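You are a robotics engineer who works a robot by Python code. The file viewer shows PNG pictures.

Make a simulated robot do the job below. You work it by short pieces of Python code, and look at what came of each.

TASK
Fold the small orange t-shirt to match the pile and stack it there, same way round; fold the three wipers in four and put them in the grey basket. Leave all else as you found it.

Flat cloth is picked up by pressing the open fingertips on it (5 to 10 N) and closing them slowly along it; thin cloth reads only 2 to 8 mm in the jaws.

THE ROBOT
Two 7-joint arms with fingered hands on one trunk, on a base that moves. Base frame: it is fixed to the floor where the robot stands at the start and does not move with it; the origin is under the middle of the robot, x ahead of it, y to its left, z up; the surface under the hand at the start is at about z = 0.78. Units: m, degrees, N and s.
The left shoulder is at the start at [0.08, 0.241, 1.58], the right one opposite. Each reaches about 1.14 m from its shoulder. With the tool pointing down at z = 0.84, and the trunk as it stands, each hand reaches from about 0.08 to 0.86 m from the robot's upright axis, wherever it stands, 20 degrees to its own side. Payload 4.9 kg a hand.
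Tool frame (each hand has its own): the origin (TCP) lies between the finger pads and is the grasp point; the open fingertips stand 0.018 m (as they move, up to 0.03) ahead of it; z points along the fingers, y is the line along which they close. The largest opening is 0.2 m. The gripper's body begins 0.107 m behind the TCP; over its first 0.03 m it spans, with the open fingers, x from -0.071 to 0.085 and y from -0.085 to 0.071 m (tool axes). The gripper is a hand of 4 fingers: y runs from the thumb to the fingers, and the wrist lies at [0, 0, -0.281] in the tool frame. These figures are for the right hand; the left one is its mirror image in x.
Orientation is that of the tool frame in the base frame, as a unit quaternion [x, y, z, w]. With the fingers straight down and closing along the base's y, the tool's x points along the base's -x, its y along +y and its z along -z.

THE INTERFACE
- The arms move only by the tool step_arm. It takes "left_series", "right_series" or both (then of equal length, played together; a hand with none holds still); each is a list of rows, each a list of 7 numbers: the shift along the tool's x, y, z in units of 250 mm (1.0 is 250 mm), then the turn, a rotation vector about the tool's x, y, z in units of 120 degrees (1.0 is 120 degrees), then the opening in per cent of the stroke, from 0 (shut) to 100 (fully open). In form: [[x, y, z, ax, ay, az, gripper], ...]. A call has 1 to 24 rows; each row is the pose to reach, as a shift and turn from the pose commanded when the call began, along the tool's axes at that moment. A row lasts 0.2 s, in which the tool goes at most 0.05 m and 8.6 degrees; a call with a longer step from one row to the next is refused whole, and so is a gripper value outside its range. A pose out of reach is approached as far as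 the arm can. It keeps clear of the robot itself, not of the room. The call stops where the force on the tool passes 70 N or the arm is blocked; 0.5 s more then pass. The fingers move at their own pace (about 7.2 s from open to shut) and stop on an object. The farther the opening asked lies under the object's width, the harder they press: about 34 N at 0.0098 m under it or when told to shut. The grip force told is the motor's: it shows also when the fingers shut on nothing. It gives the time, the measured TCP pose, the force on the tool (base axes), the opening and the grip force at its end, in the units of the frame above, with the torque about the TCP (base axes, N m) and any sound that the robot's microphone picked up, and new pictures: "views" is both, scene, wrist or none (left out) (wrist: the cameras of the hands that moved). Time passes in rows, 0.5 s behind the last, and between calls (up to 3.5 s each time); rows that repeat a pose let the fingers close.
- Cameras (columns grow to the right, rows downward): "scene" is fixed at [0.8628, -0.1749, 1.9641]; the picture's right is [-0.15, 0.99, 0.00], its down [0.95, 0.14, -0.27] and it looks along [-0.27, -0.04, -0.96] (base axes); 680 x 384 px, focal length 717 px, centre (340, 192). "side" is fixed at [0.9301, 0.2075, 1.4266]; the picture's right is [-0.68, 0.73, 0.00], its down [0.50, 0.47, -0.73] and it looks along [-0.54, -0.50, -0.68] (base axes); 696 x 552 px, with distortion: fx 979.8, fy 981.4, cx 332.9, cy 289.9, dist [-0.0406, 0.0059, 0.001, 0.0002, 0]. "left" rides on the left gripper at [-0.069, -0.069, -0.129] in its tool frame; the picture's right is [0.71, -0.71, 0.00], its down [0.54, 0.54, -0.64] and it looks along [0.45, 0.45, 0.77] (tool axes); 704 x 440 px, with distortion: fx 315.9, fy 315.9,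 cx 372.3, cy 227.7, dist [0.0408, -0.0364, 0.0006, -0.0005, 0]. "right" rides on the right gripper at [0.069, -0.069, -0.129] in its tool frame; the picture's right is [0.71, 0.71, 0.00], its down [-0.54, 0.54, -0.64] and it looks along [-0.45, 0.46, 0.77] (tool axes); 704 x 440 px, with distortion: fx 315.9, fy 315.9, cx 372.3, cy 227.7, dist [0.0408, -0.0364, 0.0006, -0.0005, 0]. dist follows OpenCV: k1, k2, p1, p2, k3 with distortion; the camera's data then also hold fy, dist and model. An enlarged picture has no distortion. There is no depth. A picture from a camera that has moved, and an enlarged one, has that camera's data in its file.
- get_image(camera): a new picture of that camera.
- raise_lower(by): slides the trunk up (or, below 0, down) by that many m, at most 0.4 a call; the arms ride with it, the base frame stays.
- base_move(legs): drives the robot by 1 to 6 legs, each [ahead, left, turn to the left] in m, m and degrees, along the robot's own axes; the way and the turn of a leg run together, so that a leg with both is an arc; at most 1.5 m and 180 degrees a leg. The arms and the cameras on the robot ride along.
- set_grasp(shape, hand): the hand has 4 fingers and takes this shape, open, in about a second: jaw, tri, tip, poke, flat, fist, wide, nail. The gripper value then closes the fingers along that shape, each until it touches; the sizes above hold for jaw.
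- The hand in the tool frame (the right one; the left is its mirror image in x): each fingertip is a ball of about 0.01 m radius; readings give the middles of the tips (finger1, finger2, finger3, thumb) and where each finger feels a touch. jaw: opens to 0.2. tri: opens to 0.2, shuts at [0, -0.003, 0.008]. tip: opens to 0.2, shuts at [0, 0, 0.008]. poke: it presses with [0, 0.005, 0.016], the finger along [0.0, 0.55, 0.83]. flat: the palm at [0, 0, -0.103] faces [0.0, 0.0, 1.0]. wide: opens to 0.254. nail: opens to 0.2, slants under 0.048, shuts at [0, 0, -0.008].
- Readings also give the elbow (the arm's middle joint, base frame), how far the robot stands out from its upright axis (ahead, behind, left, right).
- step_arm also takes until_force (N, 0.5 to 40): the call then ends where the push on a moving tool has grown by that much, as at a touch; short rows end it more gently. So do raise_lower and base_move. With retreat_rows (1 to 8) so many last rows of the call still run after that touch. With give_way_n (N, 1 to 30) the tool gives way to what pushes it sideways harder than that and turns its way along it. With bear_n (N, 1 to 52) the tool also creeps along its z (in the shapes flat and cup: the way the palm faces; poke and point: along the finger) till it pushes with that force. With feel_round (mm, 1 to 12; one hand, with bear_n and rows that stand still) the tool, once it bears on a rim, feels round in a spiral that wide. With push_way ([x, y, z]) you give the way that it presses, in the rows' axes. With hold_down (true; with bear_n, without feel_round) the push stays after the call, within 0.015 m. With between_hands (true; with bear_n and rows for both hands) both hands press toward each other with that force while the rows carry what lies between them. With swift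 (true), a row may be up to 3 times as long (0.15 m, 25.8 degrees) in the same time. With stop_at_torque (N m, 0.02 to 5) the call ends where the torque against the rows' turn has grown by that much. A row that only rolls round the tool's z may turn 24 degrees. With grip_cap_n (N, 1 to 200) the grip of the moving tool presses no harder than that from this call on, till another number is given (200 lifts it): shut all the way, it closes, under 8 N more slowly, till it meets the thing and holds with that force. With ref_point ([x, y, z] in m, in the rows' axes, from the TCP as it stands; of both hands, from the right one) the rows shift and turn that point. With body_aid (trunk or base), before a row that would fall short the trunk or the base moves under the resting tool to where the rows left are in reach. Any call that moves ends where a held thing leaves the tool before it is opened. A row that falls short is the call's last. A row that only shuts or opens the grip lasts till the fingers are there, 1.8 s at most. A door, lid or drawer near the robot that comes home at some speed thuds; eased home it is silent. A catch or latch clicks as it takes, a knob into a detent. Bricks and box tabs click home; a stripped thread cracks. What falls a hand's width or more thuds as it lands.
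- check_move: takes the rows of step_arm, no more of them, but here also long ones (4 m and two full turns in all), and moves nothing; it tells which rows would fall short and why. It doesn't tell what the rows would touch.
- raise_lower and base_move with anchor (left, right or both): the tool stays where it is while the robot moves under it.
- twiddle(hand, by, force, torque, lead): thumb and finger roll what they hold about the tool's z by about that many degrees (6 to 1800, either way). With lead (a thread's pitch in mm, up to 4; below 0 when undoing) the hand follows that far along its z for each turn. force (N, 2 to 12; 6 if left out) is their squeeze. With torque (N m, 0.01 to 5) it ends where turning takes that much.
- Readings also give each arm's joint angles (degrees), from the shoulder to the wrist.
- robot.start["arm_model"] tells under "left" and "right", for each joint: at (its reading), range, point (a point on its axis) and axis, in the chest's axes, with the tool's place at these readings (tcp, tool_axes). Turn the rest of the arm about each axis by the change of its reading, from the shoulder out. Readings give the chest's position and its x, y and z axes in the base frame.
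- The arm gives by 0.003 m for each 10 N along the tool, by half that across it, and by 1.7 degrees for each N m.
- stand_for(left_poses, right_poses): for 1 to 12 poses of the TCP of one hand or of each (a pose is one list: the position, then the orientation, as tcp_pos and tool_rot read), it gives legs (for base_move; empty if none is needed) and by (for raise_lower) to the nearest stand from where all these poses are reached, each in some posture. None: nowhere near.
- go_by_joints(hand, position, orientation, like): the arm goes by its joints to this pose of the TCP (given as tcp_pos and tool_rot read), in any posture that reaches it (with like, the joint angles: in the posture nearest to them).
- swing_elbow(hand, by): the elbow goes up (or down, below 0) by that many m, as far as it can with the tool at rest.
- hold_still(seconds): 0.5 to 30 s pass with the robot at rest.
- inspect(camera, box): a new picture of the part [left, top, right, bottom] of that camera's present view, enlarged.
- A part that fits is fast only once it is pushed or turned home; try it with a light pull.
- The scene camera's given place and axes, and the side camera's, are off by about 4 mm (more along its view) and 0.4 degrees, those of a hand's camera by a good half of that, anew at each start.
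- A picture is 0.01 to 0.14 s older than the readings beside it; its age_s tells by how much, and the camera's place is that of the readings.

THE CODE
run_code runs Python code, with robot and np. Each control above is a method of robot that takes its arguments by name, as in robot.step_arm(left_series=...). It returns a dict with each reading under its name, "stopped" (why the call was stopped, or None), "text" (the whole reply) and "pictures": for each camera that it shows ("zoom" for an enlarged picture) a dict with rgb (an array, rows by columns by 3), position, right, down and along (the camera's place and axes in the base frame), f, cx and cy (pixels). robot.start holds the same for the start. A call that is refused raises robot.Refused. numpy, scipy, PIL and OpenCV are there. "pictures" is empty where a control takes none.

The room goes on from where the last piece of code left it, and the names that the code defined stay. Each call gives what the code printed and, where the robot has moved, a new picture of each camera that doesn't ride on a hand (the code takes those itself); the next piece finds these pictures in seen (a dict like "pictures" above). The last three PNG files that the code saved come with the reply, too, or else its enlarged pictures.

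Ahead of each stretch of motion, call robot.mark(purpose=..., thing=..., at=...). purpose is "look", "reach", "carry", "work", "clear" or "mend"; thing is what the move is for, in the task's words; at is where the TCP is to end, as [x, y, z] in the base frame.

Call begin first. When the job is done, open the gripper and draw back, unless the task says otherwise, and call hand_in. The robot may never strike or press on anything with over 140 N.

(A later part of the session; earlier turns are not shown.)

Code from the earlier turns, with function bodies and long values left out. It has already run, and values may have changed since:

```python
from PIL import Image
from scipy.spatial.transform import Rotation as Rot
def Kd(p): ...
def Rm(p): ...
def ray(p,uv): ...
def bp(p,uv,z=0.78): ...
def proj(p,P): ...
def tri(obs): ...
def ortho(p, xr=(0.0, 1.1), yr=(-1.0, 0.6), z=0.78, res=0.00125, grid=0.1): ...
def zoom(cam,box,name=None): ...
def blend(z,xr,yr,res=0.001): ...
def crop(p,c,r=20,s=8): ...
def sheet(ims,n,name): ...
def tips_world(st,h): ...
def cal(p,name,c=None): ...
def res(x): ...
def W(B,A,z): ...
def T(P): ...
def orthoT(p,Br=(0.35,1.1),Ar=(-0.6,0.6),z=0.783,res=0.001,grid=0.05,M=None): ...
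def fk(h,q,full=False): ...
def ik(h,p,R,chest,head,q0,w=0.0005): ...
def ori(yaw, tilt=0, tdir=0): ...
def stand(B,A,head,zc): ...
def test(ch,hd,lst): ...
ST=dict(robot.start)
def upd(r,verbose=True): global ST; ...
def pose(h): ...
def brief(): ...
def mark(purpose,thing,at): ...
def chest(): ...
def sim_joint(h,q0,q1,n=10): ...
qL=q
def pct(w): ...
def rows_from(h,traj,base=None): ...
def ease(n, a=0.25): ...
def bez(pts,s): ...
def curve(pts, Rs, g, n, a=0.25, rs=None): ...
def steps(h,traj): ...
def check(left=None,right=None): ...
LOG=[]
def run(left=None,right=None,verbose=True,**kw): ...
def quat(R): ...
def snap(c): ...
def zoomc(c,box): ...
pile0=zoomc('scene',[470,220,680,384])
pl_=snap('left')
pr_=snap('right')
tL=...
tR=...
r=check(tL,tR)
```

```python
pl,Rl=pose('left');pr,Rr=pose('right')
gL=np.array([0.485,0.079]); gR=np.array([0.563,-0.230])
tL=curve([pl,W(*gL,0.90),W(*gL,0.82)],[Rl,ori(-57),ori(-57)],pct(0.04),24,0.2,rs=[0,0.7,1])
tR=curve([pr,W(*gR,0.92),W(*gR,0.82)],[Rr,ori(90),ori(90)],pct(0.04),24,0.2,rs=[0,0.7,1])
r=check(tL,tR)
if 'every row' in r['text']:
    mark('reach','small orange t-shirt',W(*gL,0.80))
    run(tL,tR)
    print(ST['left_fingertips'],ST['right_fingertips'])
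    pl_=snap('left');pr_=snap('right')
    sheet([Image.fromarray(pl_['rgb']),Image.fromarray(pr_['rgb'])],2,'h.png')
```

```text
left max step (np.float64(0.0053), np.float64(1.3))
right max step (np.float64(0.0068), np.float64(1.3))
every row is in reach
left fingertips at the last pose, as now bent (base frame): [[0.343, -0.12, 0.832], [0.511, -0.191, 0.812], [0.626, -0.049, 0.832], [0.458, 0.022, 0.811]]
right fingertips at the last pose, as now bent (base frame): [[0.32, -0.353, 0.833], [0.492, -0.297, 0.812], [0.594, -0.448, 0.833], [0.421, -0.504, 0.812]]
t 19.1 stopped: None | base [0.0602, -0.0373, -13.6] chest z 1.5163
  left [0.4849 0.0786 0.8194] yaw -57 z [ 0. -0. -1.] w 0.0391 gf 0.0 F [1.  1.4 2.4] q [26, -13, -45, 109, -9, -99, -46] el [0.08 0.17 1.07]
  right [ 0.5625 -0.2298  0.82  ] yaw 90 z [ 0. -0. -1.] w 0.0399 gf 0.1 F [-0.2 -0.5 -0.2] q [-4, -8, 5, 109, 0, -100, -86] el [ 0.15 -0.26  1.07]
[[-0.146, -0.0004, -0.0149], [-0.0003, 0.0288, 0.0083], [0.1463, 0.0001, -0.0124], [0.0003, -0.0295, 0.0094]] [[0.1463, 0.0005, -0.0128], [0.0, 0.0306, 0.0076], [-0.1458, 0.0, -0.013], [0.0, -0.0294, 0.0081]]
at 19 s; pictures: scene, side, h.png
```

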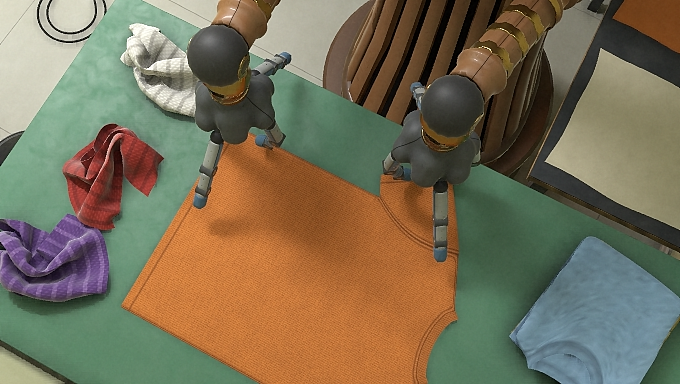

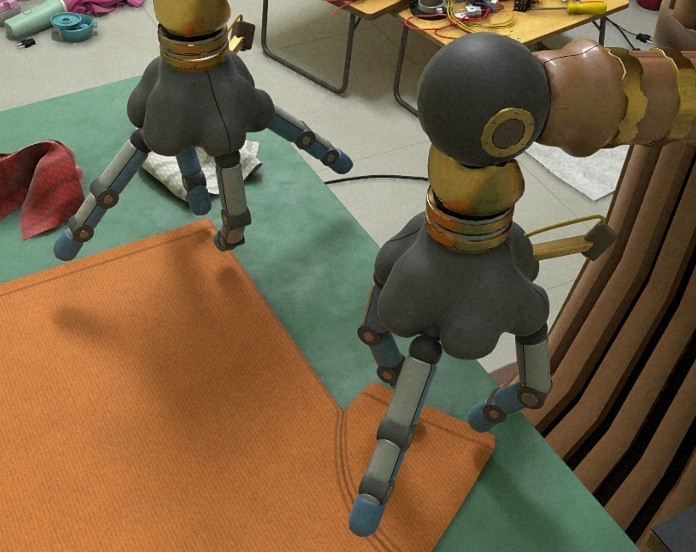

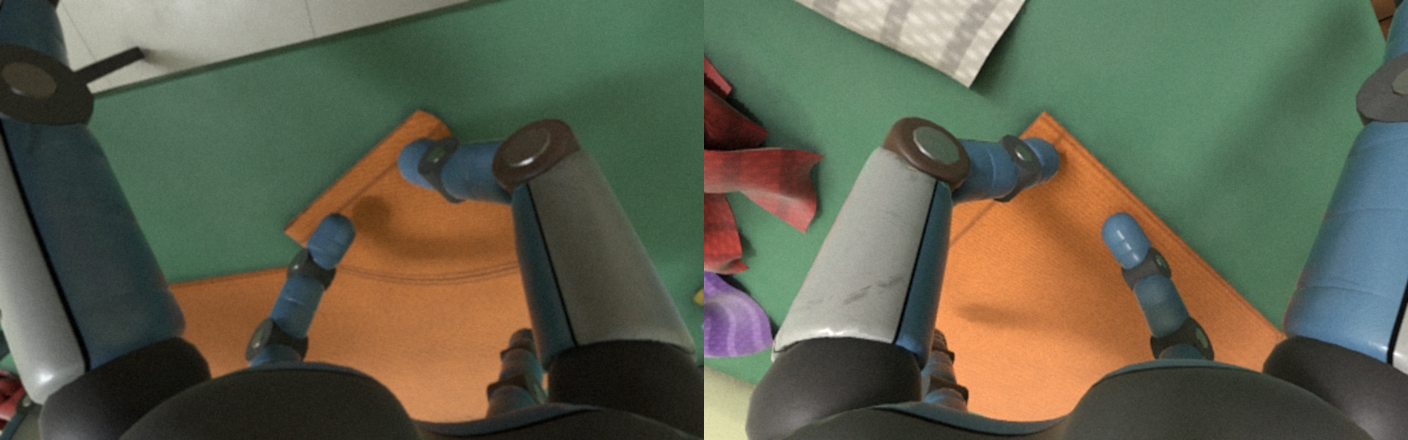

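```python
def hands(name='h.png',which=('left','right')):
    global HP
    HP={h:snap(h) for h in which}
    sheet([Image.fromarray(HP[h]['rgb']) for h in which],2,name)
mark('reach','small orange t-shirt',W(*gL,0.80))
row=[0,0,0,0,0,0,pct(0.04)]
r=upd(robot.step_arm(left_series=[row]*9,right_series=[row]*9,bear_n=7))
print(r['text'])
hands()
```

```text
t 21.4 stopped: None | base [0.0601, -0.0373, -13.6] chest z 1.5164
  left [0.4852 0.0787 0.8114] yaw -57 z [ 0. -0. -1.] w 0.0391 gf 0.1 F [1.3 1.  2.4] q [26, -13, -45, 108, -9, -98, -46] el [0.08 0.17 1.07]
  right [ 0.5623 -0.2297  0.8001] yaw 90 z [-0.   -0.01 -1.  ] w 0.0418 gf 0.1 F [-0.5 -0.5  6.2] q [-4, -8, 5, 106, 0, -98, -86] el [ 0.15 -0.26  1.07]
time: 21.4
left_tcp_pos: [0.4844, -0.0836, 0.8114]
left_tool_rot: [0.992, 0.124, 0.0, 0.001]
left_wrist_force: [1.5, 0.5, 2.4]
left_mean force: [1.28, 0.63, 2.02]
left_wrist_torque: [-0.12, 0.31, 0.22]
left_gripper_width: 0.0391
left_gripper_force: 0.1
left_shape: tip
left_fingertips: [[-0.146, -0.0004, -0.0149], [-0.0003, 0.0288, 0.0083], [0.1463, 0.0001, -0.0124], [0.0003, -0.0295, 0.0094]]
left_joint angles: [26.4, -13.2, -45.1, 107.7, -9.3, -98.0, -45.7]
left_elbow: [0.128, 0.131, 1.074]
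right_tcp_pos: [0.4569, -0.4003, 0.8001]
right_tool_rot: [0.167, 0.986, -0.003, -0.001]
right_wrist_force: [-0.6, -0.3, 6.2]
right_mean force: [-0.19, -0.25, 0.58]
right_wrist_torque: [0.11, 0.17, 0.22]
right_gripper_width: 0.0418
right_gripper_force: 0.1
right_shape: tip
right_fingertips: [[0.1463, 0.0005, -0.0128], [0.0, 0.0306, 0.0076], [-0.1458, 0.0, -0.013], [0.0003, -0.0293, 0.0082]]
right_joint angles: [-3.6, -8.5, 5.1, 106.1, 0.4, -97.5, -85.7]
right_elbow: [0.055, -0.292, 1.068]
left joints allow a turn about the tool's z of: [130.0, -270.0]
right joints allow a turn about the tool's z of: [260.0, -90.0]
trunk travel left (down, up): [-0.534, 0.306]
robot x, y, heading: [0.0601, -0.0373, -13.6]
stands out: [0.63, 0.3, 0.34, 0.34]
chest position: [0.0611, -0.0405, 1.5164]
chest axes: [[0.9727, -0.2321, -0.0016], [0.2321, 0.9727, 0.0004], [0.0015, -0.0008, 1.0]]
at 21 s; pictures: scene, side, h.png
```

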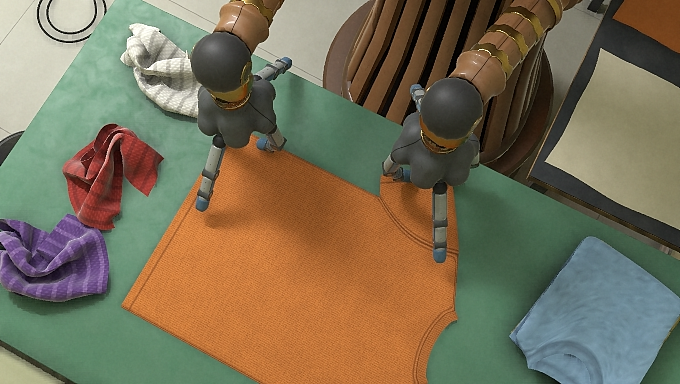

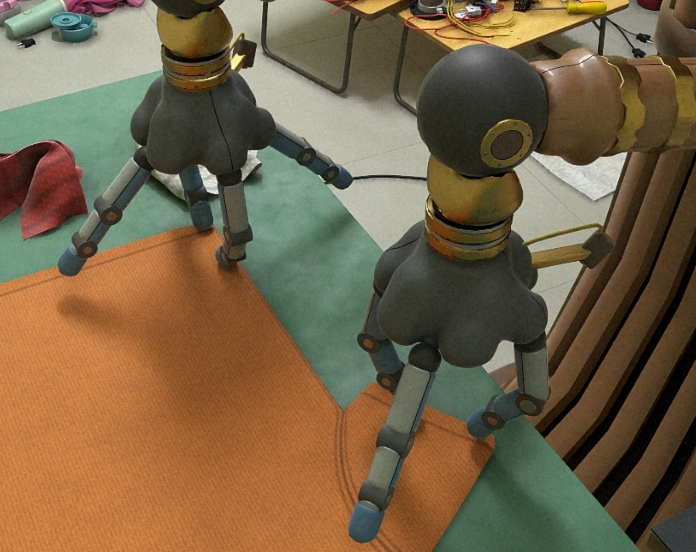

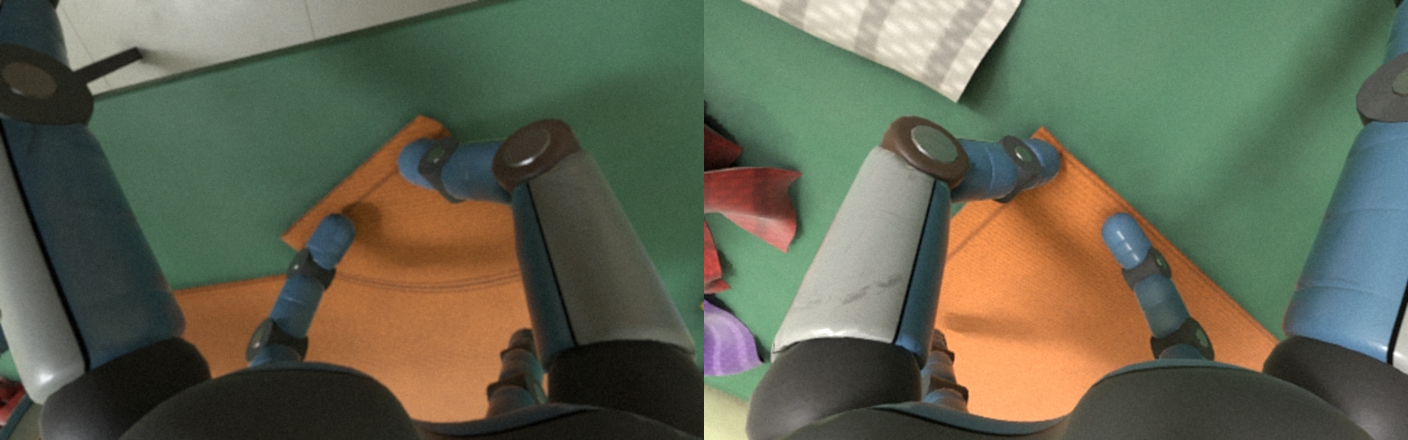

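```python
def pinch_rows(w0,dz=0.0,follow=0.5,nseat=6,ntail=3,dw=0.005):
    rows=[]
    for k in range(nseat): rows.append([0,0,dz*min(1,(k+1)/3)/0.25,0,0,0,pct(w0)])
    n=int(round(w0/dw))
    for k in range(1,n+1):
        w=w0*(1-k/n)
        if w<0.012: w=0.0
        rows.append([0,follow*w0*k/n/0.25,dz/0.25,0,0,0,pct(w)])
    rows+= [list(rows[-1]) for _ in range(ntail)]
    return rows
mark('work','small orange t-shirt',W(0.495,0.062,0.80))
r=upd(robot.step_arm(left_series=pinch_rows(0.04,0.009),right_series=pinch_rows(0.04,0.0),bear_n=8))
GR={'left':0.,'right':0.}
print(r['text'])
hands()
```

```text
t 25.0 stopped: None | base [0.0602, -0.0373, -13.6] chest z 1.5162
  left [0.4964 0.0625 0.798 ] yaw -57 z [-0.  0. -1.] w 0.0124 gf 34.2 F [-2.7  3.8  8.1] q [26, -10, -48, 104, -8, -97, -42] el [0.1  0.18 1.07]
  right [ 0.5629 -0.2103  0.7965] yaw 90 z [ 0.   -0.01 -1.  ] w 0.0092 gf 34.0 F [ 0.9 -3.1  7.3] q [-5, -8, 4, 105, 0, -97, -83] el [ 0.15 -0.26  1.07]
time: 25.0
left_tcp_pos: [0.4897, -0.1025, 0.798]
left_tool_rot: [0.992, 0.124, 0.0, -0.001]
left_wrist_force: [-1.3, 4.5, 8.1]
left_mean force: [-1.34, 4.69, 9.59]
left_wrist_torque: [-0.44, 0.06, -0.04]
left_gripper_width: 0.0124
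left_gripper_force: 34.2
left_shape: tip
left_fingertips: [[-0.1143, -0.0002, 0.0065], [-0.0004, 0.0069, 0.0029], [0.124, -0.0002, 0.0034], [0.0004, -0.0117, 0.0059]]
left_joint angles: [25.8, -10.2, -47.9, 103.7, -7.7, -96.8, -41.6]
left_elbow: [0.148, 0.135, 1.071]
right_tcp_pos: [0.4638, -0.3821, 0.7965]
right_tool_rot: [0.167, 0.986, -0.005, 0.001]
right_wrist_force: [-0.1, -3.2, 7.3]
right_mean force: [-0.51, -3.42, 9.95]
right_wrist_torque: [0.12, 0.0, -0.01]
right_gripper_width: 0.0092
right_gripper_force: 34.0
right_shape: tip
right_fingertips: [[0.1156, 0.0004, 0.0062], [-0.0008, 0.004, 0.003], [-0.1156, 0.0, 0.0051], [0.0, -0.0066, 0.0037]]
right_joint angles: [-4.7, -8.3, 3.5, 105.4, 0.0, -96.9, -83.0]
right_elbow: [0.057, -0.291, 1.068]
left joints allow a turn about the tool's z of: [130.0, -270.0]
right joints allow a turn about the tool's z of: [260.0, -90.0]
trunk travel left (down, up): [-0.534, 0.306]
robot x, y, heading: [0.0602, -0.0373, -13.6]
stands out: [0.6, 0.3, 0.34, 0.33]
chest position: [0.0606, -0.0404, 1.5162]
chest axes: [[0.9727, -0.232, -0.0012], [0.232, 0.9727, 0.0004], [0.0011, -0.0007, 1.0]]
at 25 s; pictures: scene, side, h.png
```

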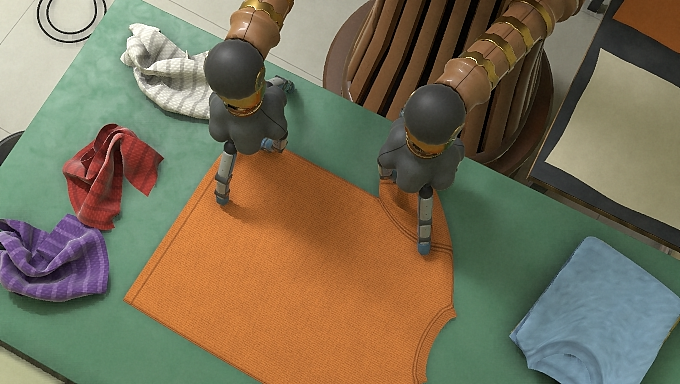

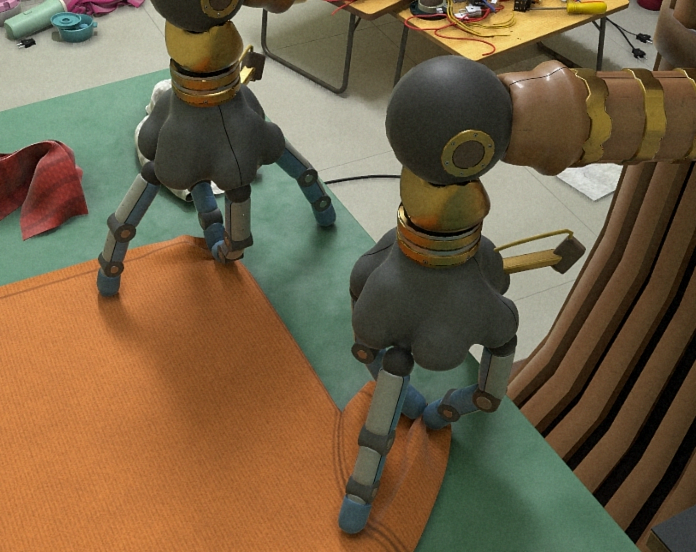

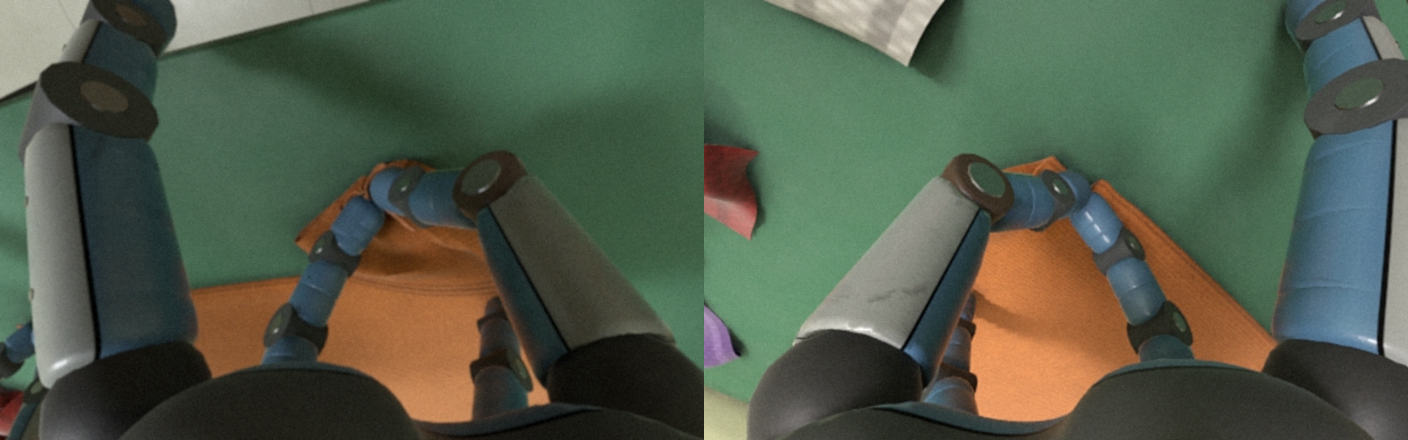

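```python
zs=[zoomc('left',[270,120,490,270]),zoomc('right',[270,120,490,270]),zoomc('side',[150,190,290,300]),zoomc('side',[340,350,500,480])]
sheet([Image.fromarray(z['rgb']) for z in zs],2,'z.png')
orthoT(snap('scene'),(0.4,1.0),(-0.4,0.35)).save('o1.png')
```

```text
at 25 s; pictures: z.png, o1.png
```

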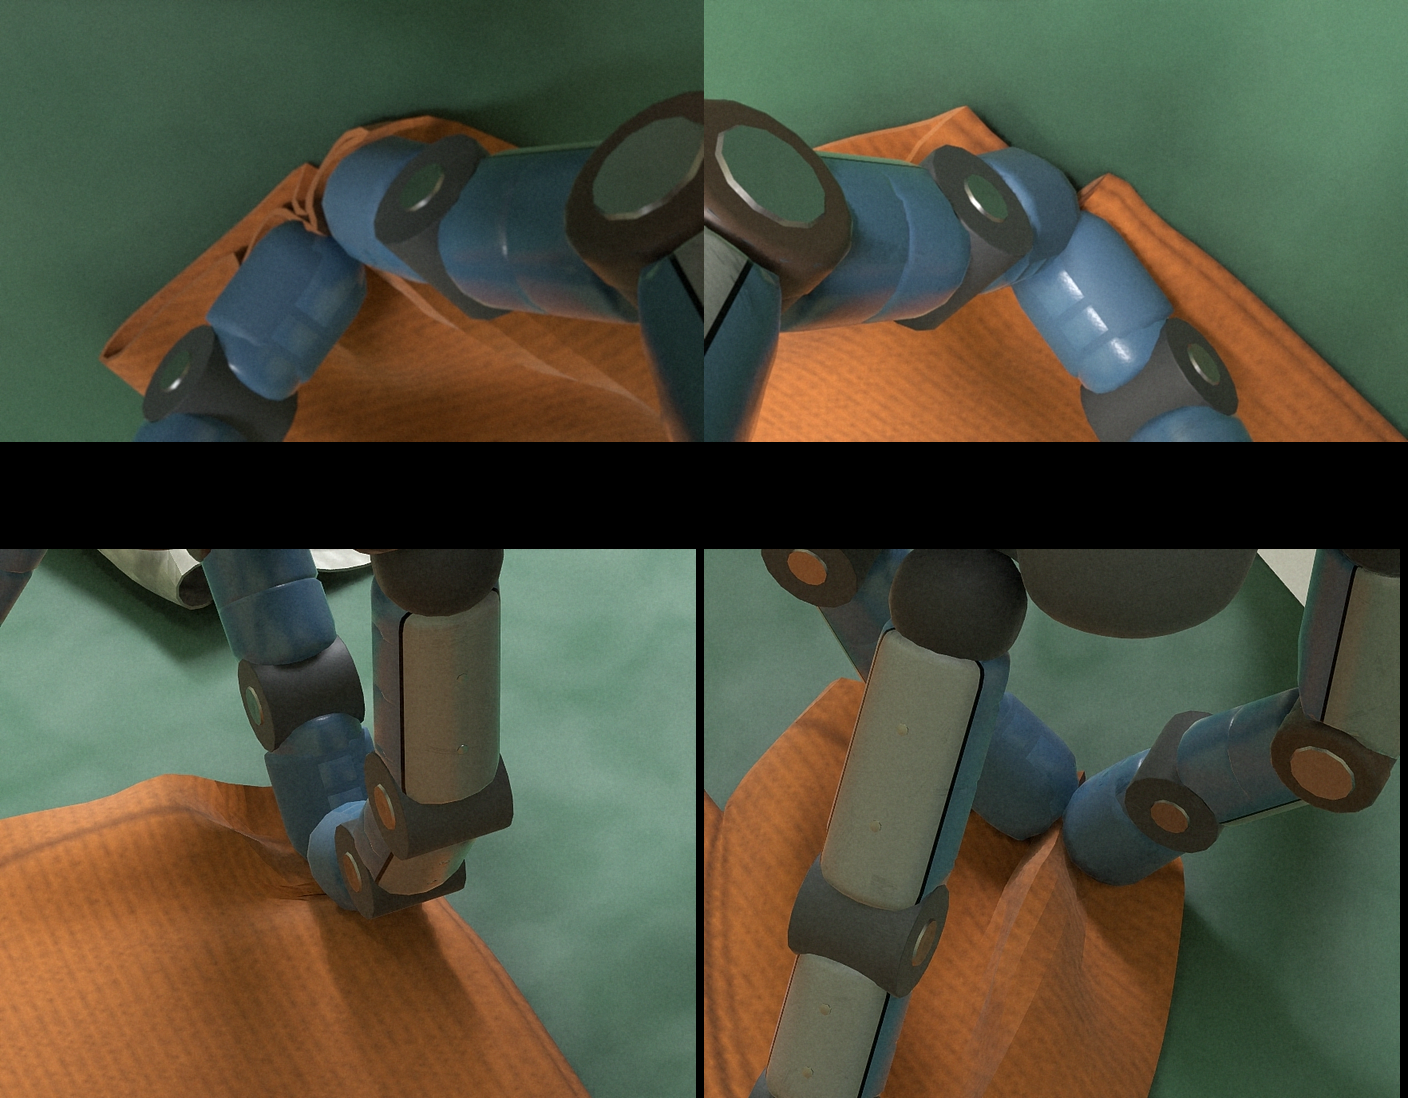

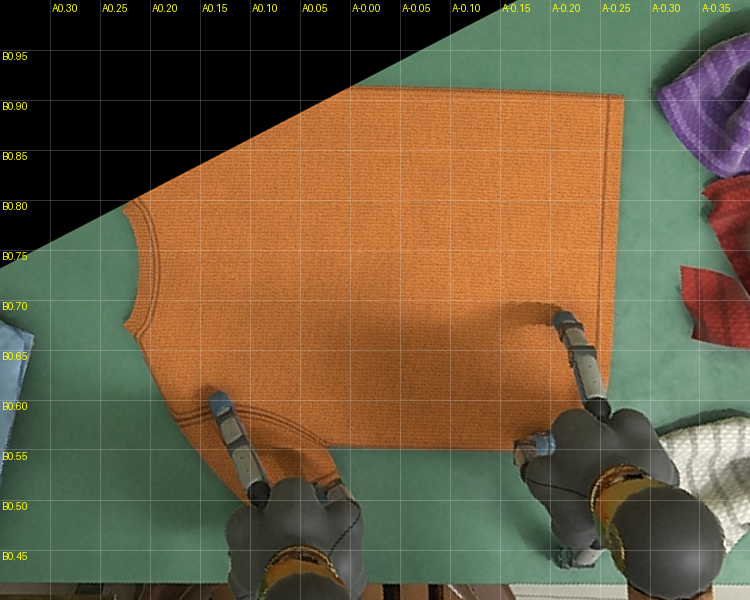

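```python
def arc(p0,p1,H,th0,th1,n,y0,y1,g=0.,a=0.2,ori_fn=None):
    # half ellipse from p0 to p1 (table frame), height H; part th0..th1 (deg)
    p0=np.array(p0,float);p1=np.array(p1,float); out=[]
    for s in ease(n,a):
        th=np.radians(th0+(th1-th0)*s); f=(1-np.cos(th))/2
        p=p0+(p1-p0)*f+np.array([0,0,H*np.sin(th)])
        out.append((W(*p),ori(y0+(y1-y0)*f) if ori_fn is None else ori_fn(f),g))
    return out
L0=T(pose('left')[0]);R0=T(pose('right')[0])
L1=np.array([0.768,0.062,0.82]);R1=np.array([0.695,-0.212,0.82])
tL=arc(L0,L1,0.108,0,85,12,-57,-120); tR=arc(R0,R1,0.052,0,85,12,90,90)
r=check(tL,tR)
mark('work','small orange t-shirt',W(*L1))
run(tL,tR); hands()
```

```text
left max step (np.float64(0.0197), np.float64(4.3))
right max step (np.float64(0.0099), np.float64(0.6))
every row is in reach
left fingertips at the last pose, as now bent (base frame): [[0.495, -0.115, 0.907], [0.604, -0.151, 0.91], [0.726, -0.176, 0.91], [0.609, -0.134, 0.907]]
right fingertips at the last pose, as now bent (base frame): [[0.41, -0.365, 0.85], [0.523, -0.398, 0.853], [0.63, -0.44, 0.85], [0.518, -0.409, 0.852]]
t 26.3 stopped: stopped in row 5 (right hand): the held thing left the tool; the commanded pose is now the measured one | base [0.0602, -0.0373, -13.6] chest z 1.5163
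  left [0.5156 0.0617 0.8516] yaw -62 z [ 0. -0. -1.] w 0.0124 gf 33.8 F [-1.4  0.7 -1.5] q [24, -6, -49, 109, -4, -104, -44] el [0.12 0.19 1.07]
  right [ 0.5714 -0.21    0.8214] yaw 90 z [-0.01  0.01 -1.  ] w 0.0 gf 3.3 F [-0.4 -0.1 -0.7] q [-4, -7, 4, 108, 1, -101, -84] el [ 0.16 -0.26  1.07]
at 27 s; pictures: scene, side, h.png
```

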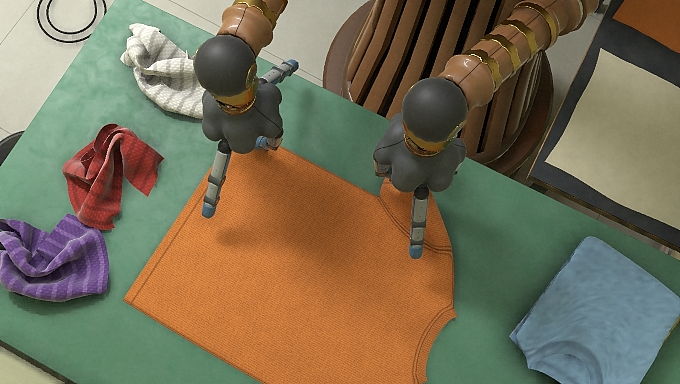

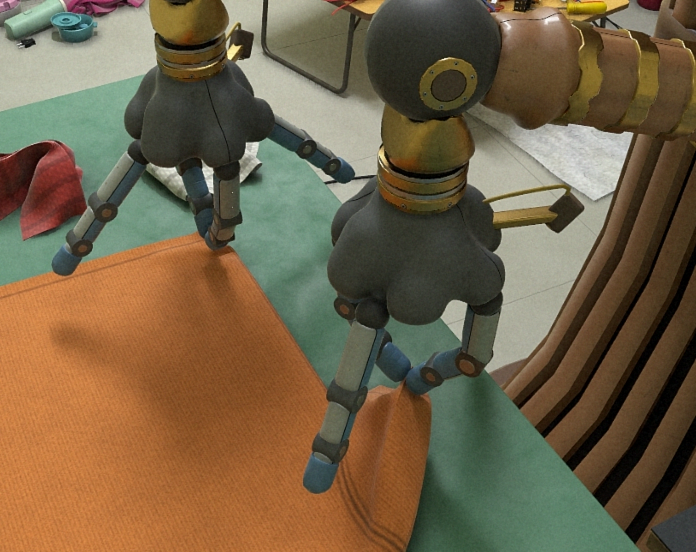

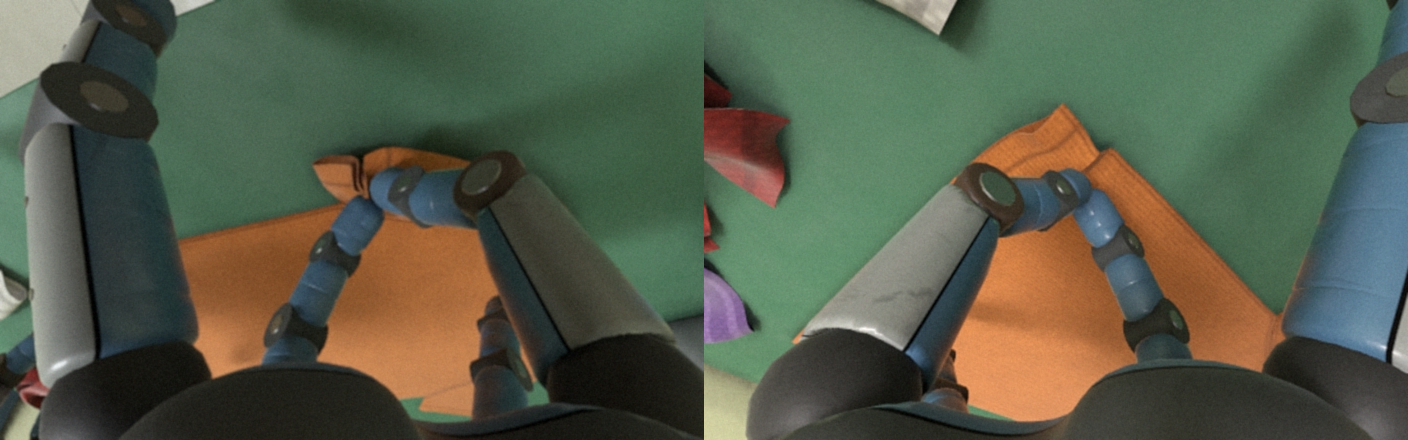

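```python
print(LOG[-1][:1800])
zs=[zoomc('right',[230,70,490,250]),zoomc('left',[270,110,490,260]),zoomc('side',[150,190,290,300]),zoomc('side',[330,340,490,470])]
sheet([Image.fromarray(z['rgb']) for z in zs],2,'z.png')
orthoT(HP['right'],(0.50,0.72),(-0.32,-0.08),0.784,0.0004,0.02).save('o1.png')
```

```text
time: 26.3
left_tcp_pos: [0.5076, -0.1095, 0.8516]
left_tool_rot: [0.997, 0.082, 0.0, 0.002]
left_wrist_force: [-1.1, 1.1, -1.5]
left_wrist_torque: [-0.22, -0.03, 0.08]
left_gripper_width: 0.0124
left_gripper_force: 33.8
left_shape: tip
left_fingertips: [[-0.1143, -0.0002, 0.0065], [-0.0004, 0.0069, 0.0029], [0.124, -0.0002, 0.0034], [0.0004, -0.0117, 0.0059]]
left_joint angles: [24.4, -5.9, -49.3, 108.6, -4.5, -104.4, -43.5]
left_elbow: [0.179, 0.142, 1.069]
right_tcp_pos: [0.4719, -0.3846, 0.8214]
right_tool_rot: [0.162, 0.987, 0.005, -0.002]
right_wrist_force: [-0.4, 0.0, -0.7]
right_wrist_torque: [0.06, 0.12, 0.05]
right_gripper_width: 0.0
right_gripper_force: 3.3
right_shape: tip
right_fingertips: [[0.1417, 0.0006, -0.0108], [0.0001, 0.0088, 0.0079], [-0.1431, -0.0001, -0.0099], [0.0, -0.01, 0.0078]]
right_joint angles: [-4.4, -7.0, 4.0, 107.7, 1.0, -100.8, -84.1]
right_elbow: [0.067, -0.293, 1.068]
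left joints allow a turn about the tool's z of: [130.0, -260.0]
right joints allow a turn about the tool's z of: [260.0, -90.0]
trunk travel left (down, up): [-0.534, 0.306]
robot x, y, heading: [0.0602, -0.0373, -13.6]
stands out: [0.64, 0.3, 0.34, 0.33]
chest position: [0.0626, -0.041, 1.5163]
chest axes: [[0.9727, -0.2321, -0.0026], [0.2321, 0.9727, 0.0005], [0.0025, -0.0011, 1.0]]
stopped in row 5 (right hand): the held thing left the tool; the commanded pose is now the measured one
at 27 s; pictures: z.png, o1.png
```

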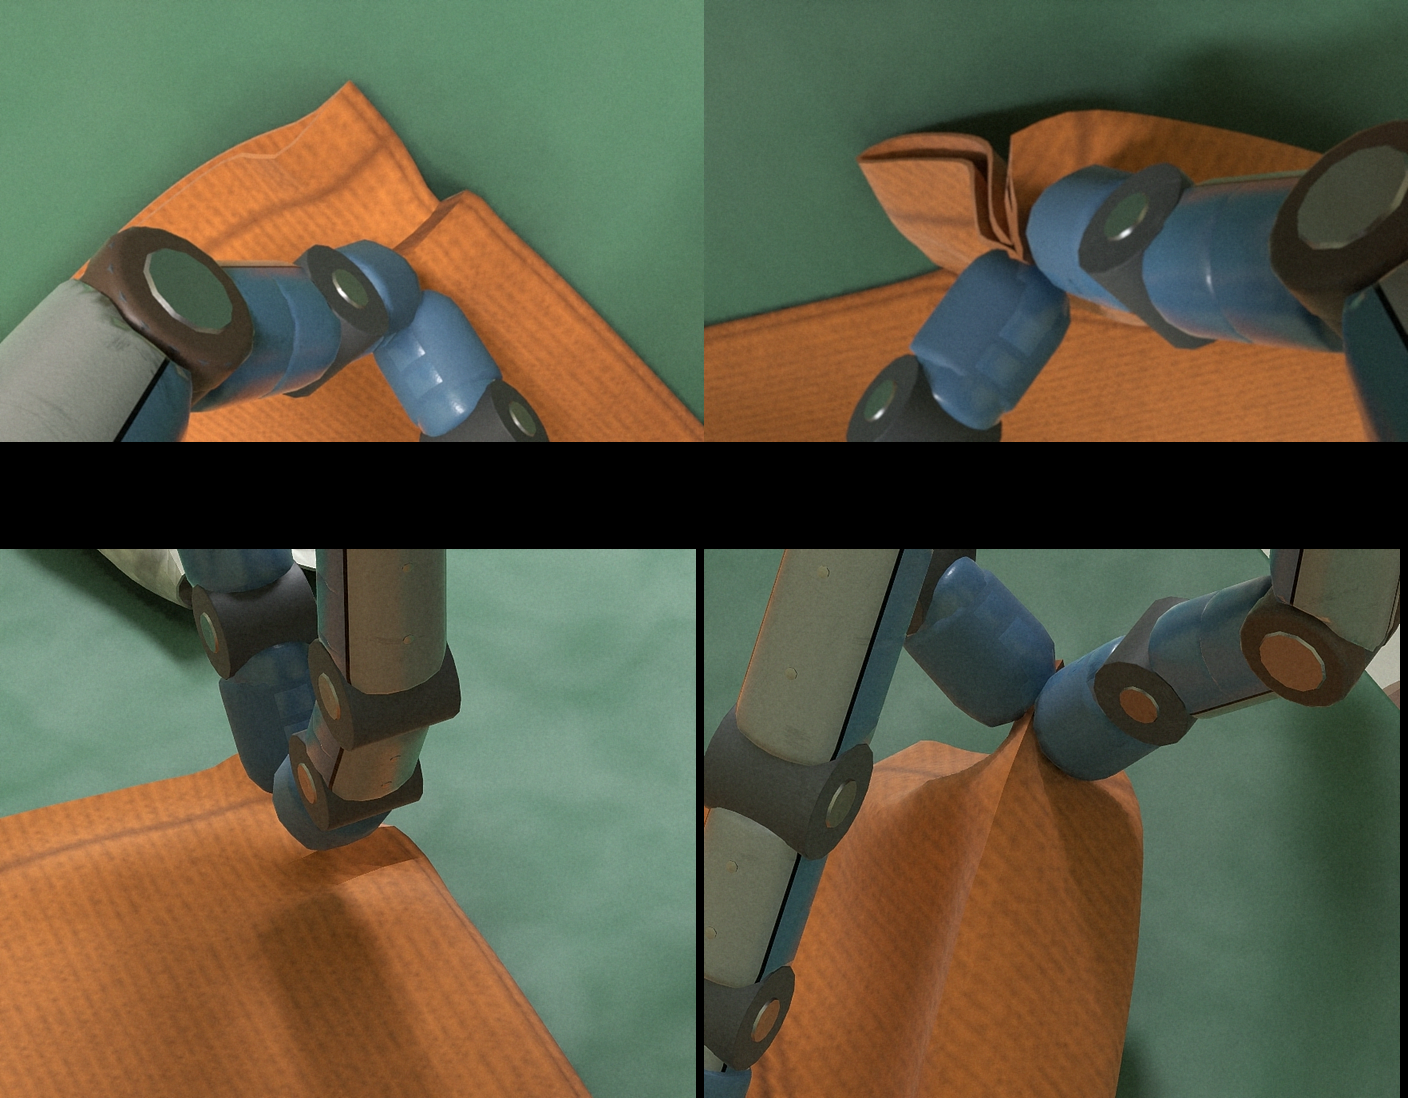

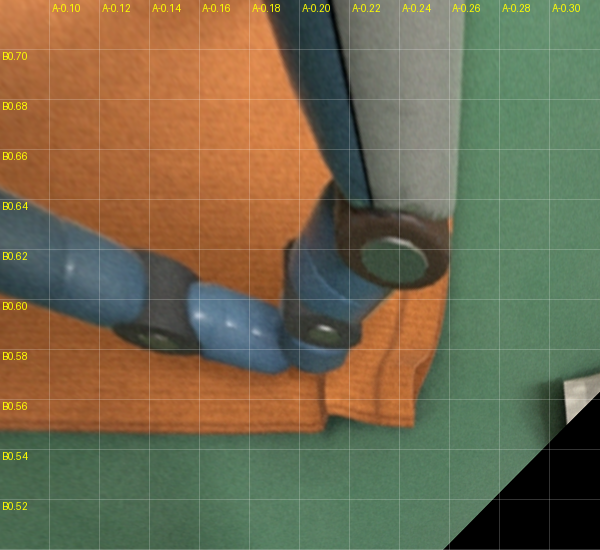

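```python
pr,Rr=pose('right')
mark('mend','small orange t-shirt',W(0.568,-0.196,0.80))
t=[(W(0.568,-0.208,z),ori(90),pct(0.04)) for z in (0.821,0.821,0.820,0.818,0.815,0.812,0.808,0.805)]
run(right=t,verbose=False)
r=upd(robot.step_arm(right_series=pinch_rows(0.04,0.003,follow=0.3),bear_n=8,grip_cap_n=15)); GR['right']=0.
print(ST['right_fingertips'])
zs=[zoomc('right',[250,100,490,270]),zoomc('side',[150,190,290,300])]
sheet([Image.fromarray(z['rgb']) for z in zs],2,'z.png')
```

```text
t 32.4 stopped: None | base [0.0602, -0.0373, -13.6] chest z 1.5163
  left [0.5149 0.0618 0.852 ] yaw -61 z [ 0.   -0.01 -1.  ] w 0.0124 gf 34.4 F [-0.5  0.9 -1.2] q [24, -6, -49, 109, -4, -104, -44] el [0.12 0.19 1.07]
  right [ 0.5693 -0.1965  0.7958] yaw 90 z [ 0. -0. -1.] w 0.0175 gf 15.0 F [-0.8 -2.   8.5] q [-5, -7, 3, 104, 0, -97, -82] el [ 0.16 -0.26  1.07]
[[0.122, 0.0006, 0.0037], [0.0004, 0.0082, 0.0019], [-0.119, -0.0001, 0.0054], [-0.0001, -0.0103, 0.0038]]
at 32 s; pictures: scene, side, z.png
```

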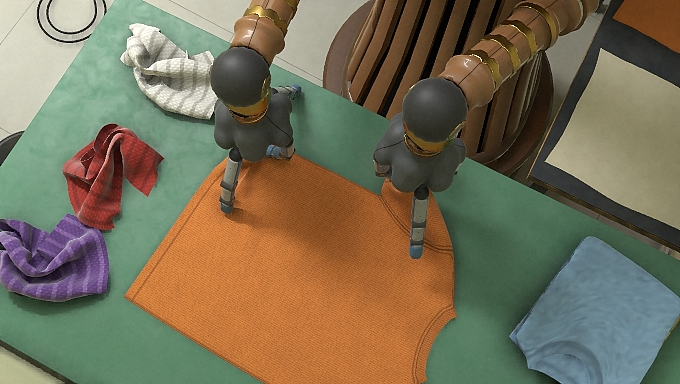

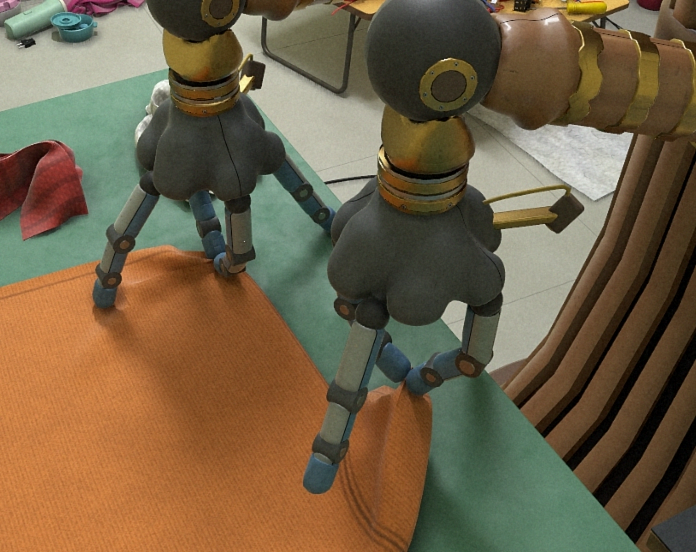

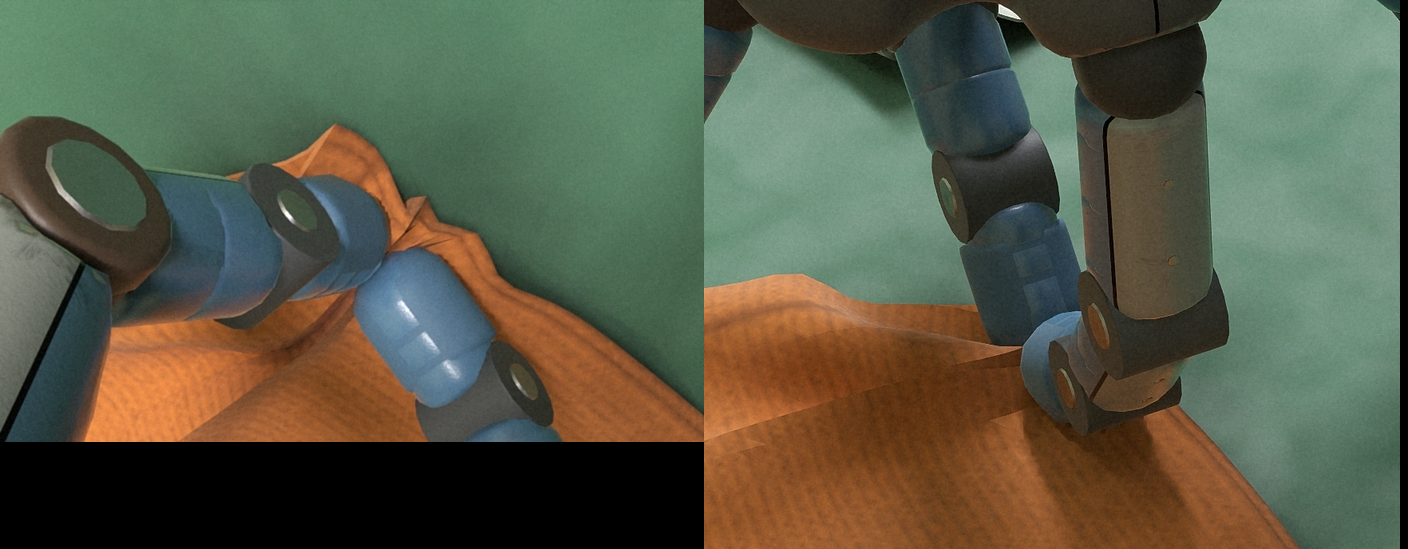

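```python
R0=T(pose('right')[0]); R1=np.array([0.690,-0.200,0.82])
tL=arc(L0,L1,0.108,31,85,12,-57,-120); tR=arc(R0,R1,0.05,0,85,12,90,90)
print(steps('left',tL),steps('right',tR))
mark('work','small orange t-shirt',W(*L1))
run(tL,tR); hands()
```

```text
(np.float64(0.0126), np.float64(2.8)) (np.float64(0.0092), np.float64(0.3))
t 35.3 stopped: None | base [0.0602, -0.0373, -13.6] chest z 1.5163
  left [0.6205 0.0623 0.9156] yaw -86 z [-0. -0. -1.] w 0.0124 gf 33.6 F [-2.3  0.4  1. ] q [19, 15, -51, 101, 13, -110, -55] el [0.27 0.26 1.09]
  right [ 0.6231 -0.1974  0.8528] yaw 90 z [-0.  0. -1.] w 0.0169 gf 15.2 F [-0.3  0.3 -1.8] q [-5, 0, 4, 105, 0, -105, -84] el [ 0.21 -0.25  1.07]
at 35 s; pictures: scene, side, h.png
```

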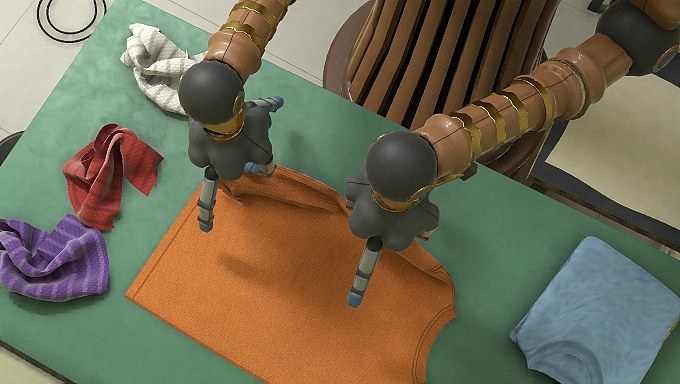

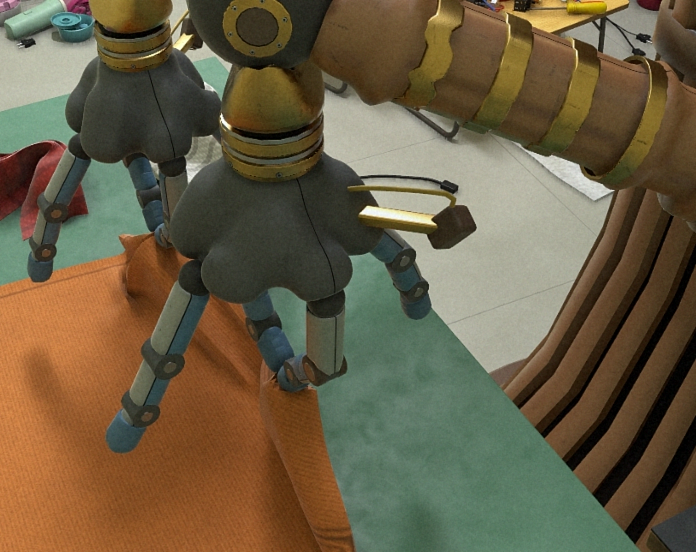

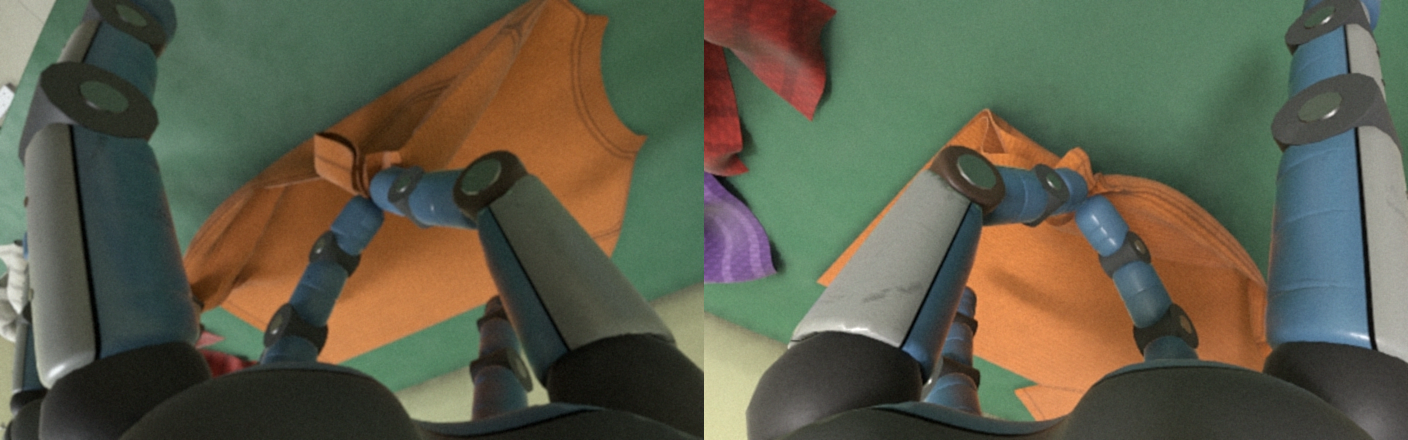

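```python
R1=np.array([0.690,-0.210,0.82])
tL=arc(L0,L1,0.108,85,176,13,-57,-120); tR=arc(R0,R1,0.05,85,176,13,90,90)
print(steps('left',tL),steps('right',tR))
mark('work','small orange t-shirt',W(*L1))
run(tL,tR); hands()
sheet([orthoT(snap('scene'),(0.5,0.95),(-0.35,0.3),0.786),orthoT(snap('side'),(0.5,0.95),(-0.35,0.3),0.786),orthoT(HP['left'],(0.5,0.95),(-0.35,0.3),0.786),orthoT(HP['right'],(0.5,0.95),(-0.35,0.3),0.786)],2,'o1.png')
```

```text
(np.float64(0.0192), np.float64(4.4)) (np.float64(0.0086), np.float64(0.4))
t 38.6 stopped: None | base [0.0602, -0.0373, -13.6] chest z 1.5159
  left [0.7686 0.0615 0.8277] yaw -120 z [ 0. -0. -1.] w 0.0124 gf 34.2 F [-0.7 -1.2  0.9] q [8, 36, -54, 64, 28, -87, -88] el [0.41 0.26 1.17]
  right [ 0.6897 -0.2104  0.8236] yaw 90 z [-0.  0. -1.] w 0.0169 gf 15.7 F [ 0.7 -1.  -0.5] q [-3, 8, 5, 92, -1, -100, -86] el [ 0.27 -0.24  1.08]
at 39 s; pictures: scene, side, h.png, o1.png
```

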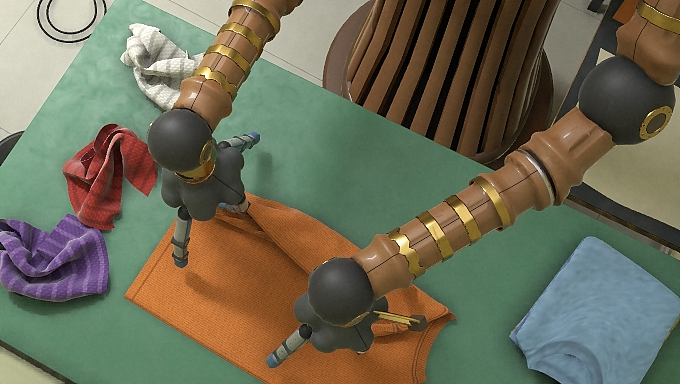

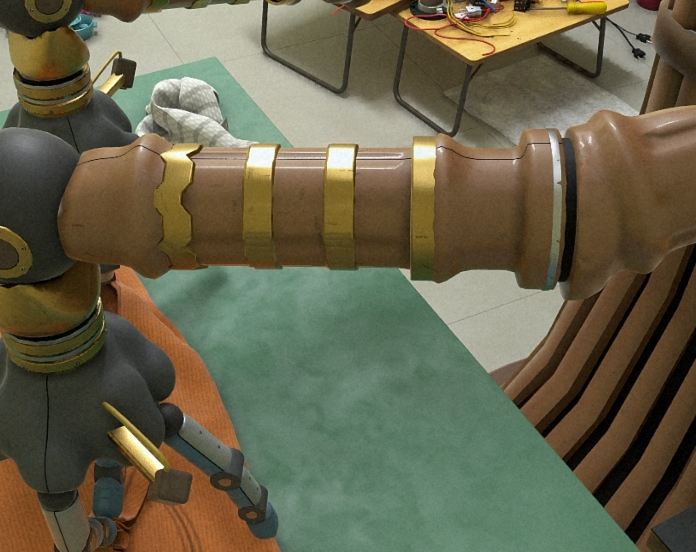

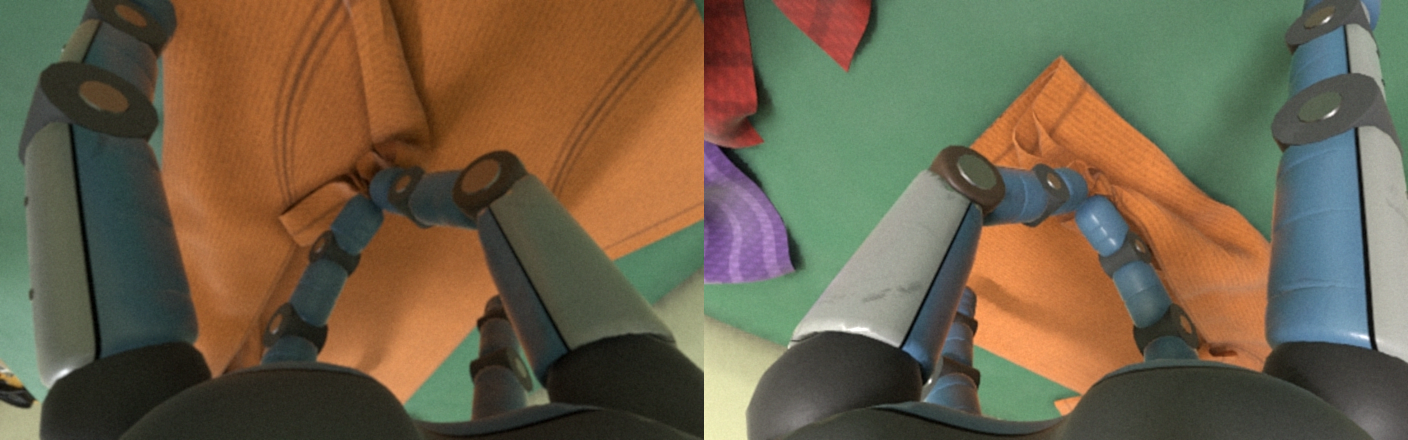

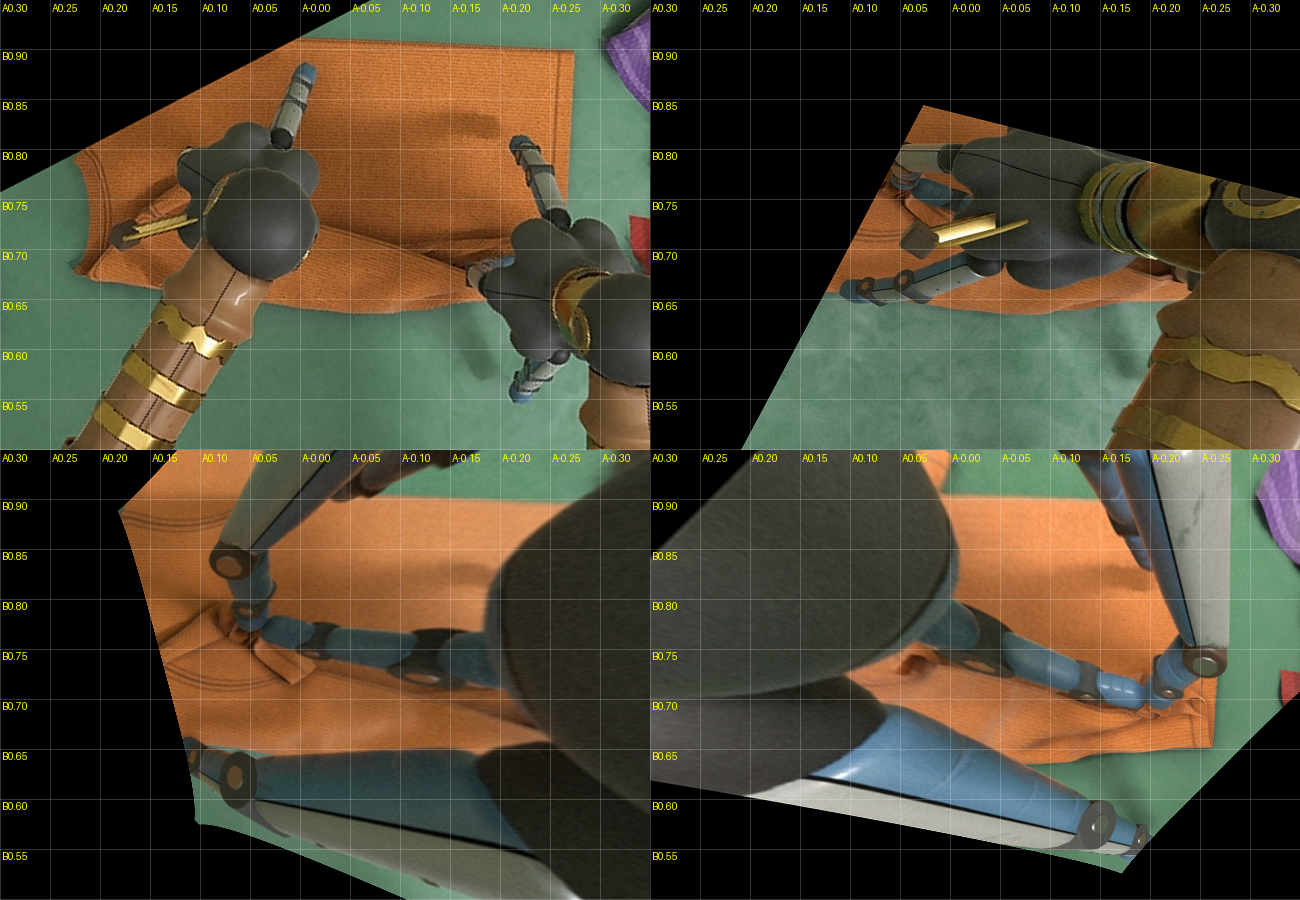

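```python
zs=[zoomc('scene',[370,270,480,384]),zoomc('right',[280,30,560,260]),zoomc('left',[200,0,520,260]),zoomc('side',[60,440,300,552])]
sheet([Image.fromarray(z['rgb']) for z in zs],2,'z.png')
orthoT(zs[0],(0.6,0.82),(0.08,0.26),0.786,0.0003,0.02).save('o1.png')
```

```text
at 39 s; pictures: z.png, o1.png
```

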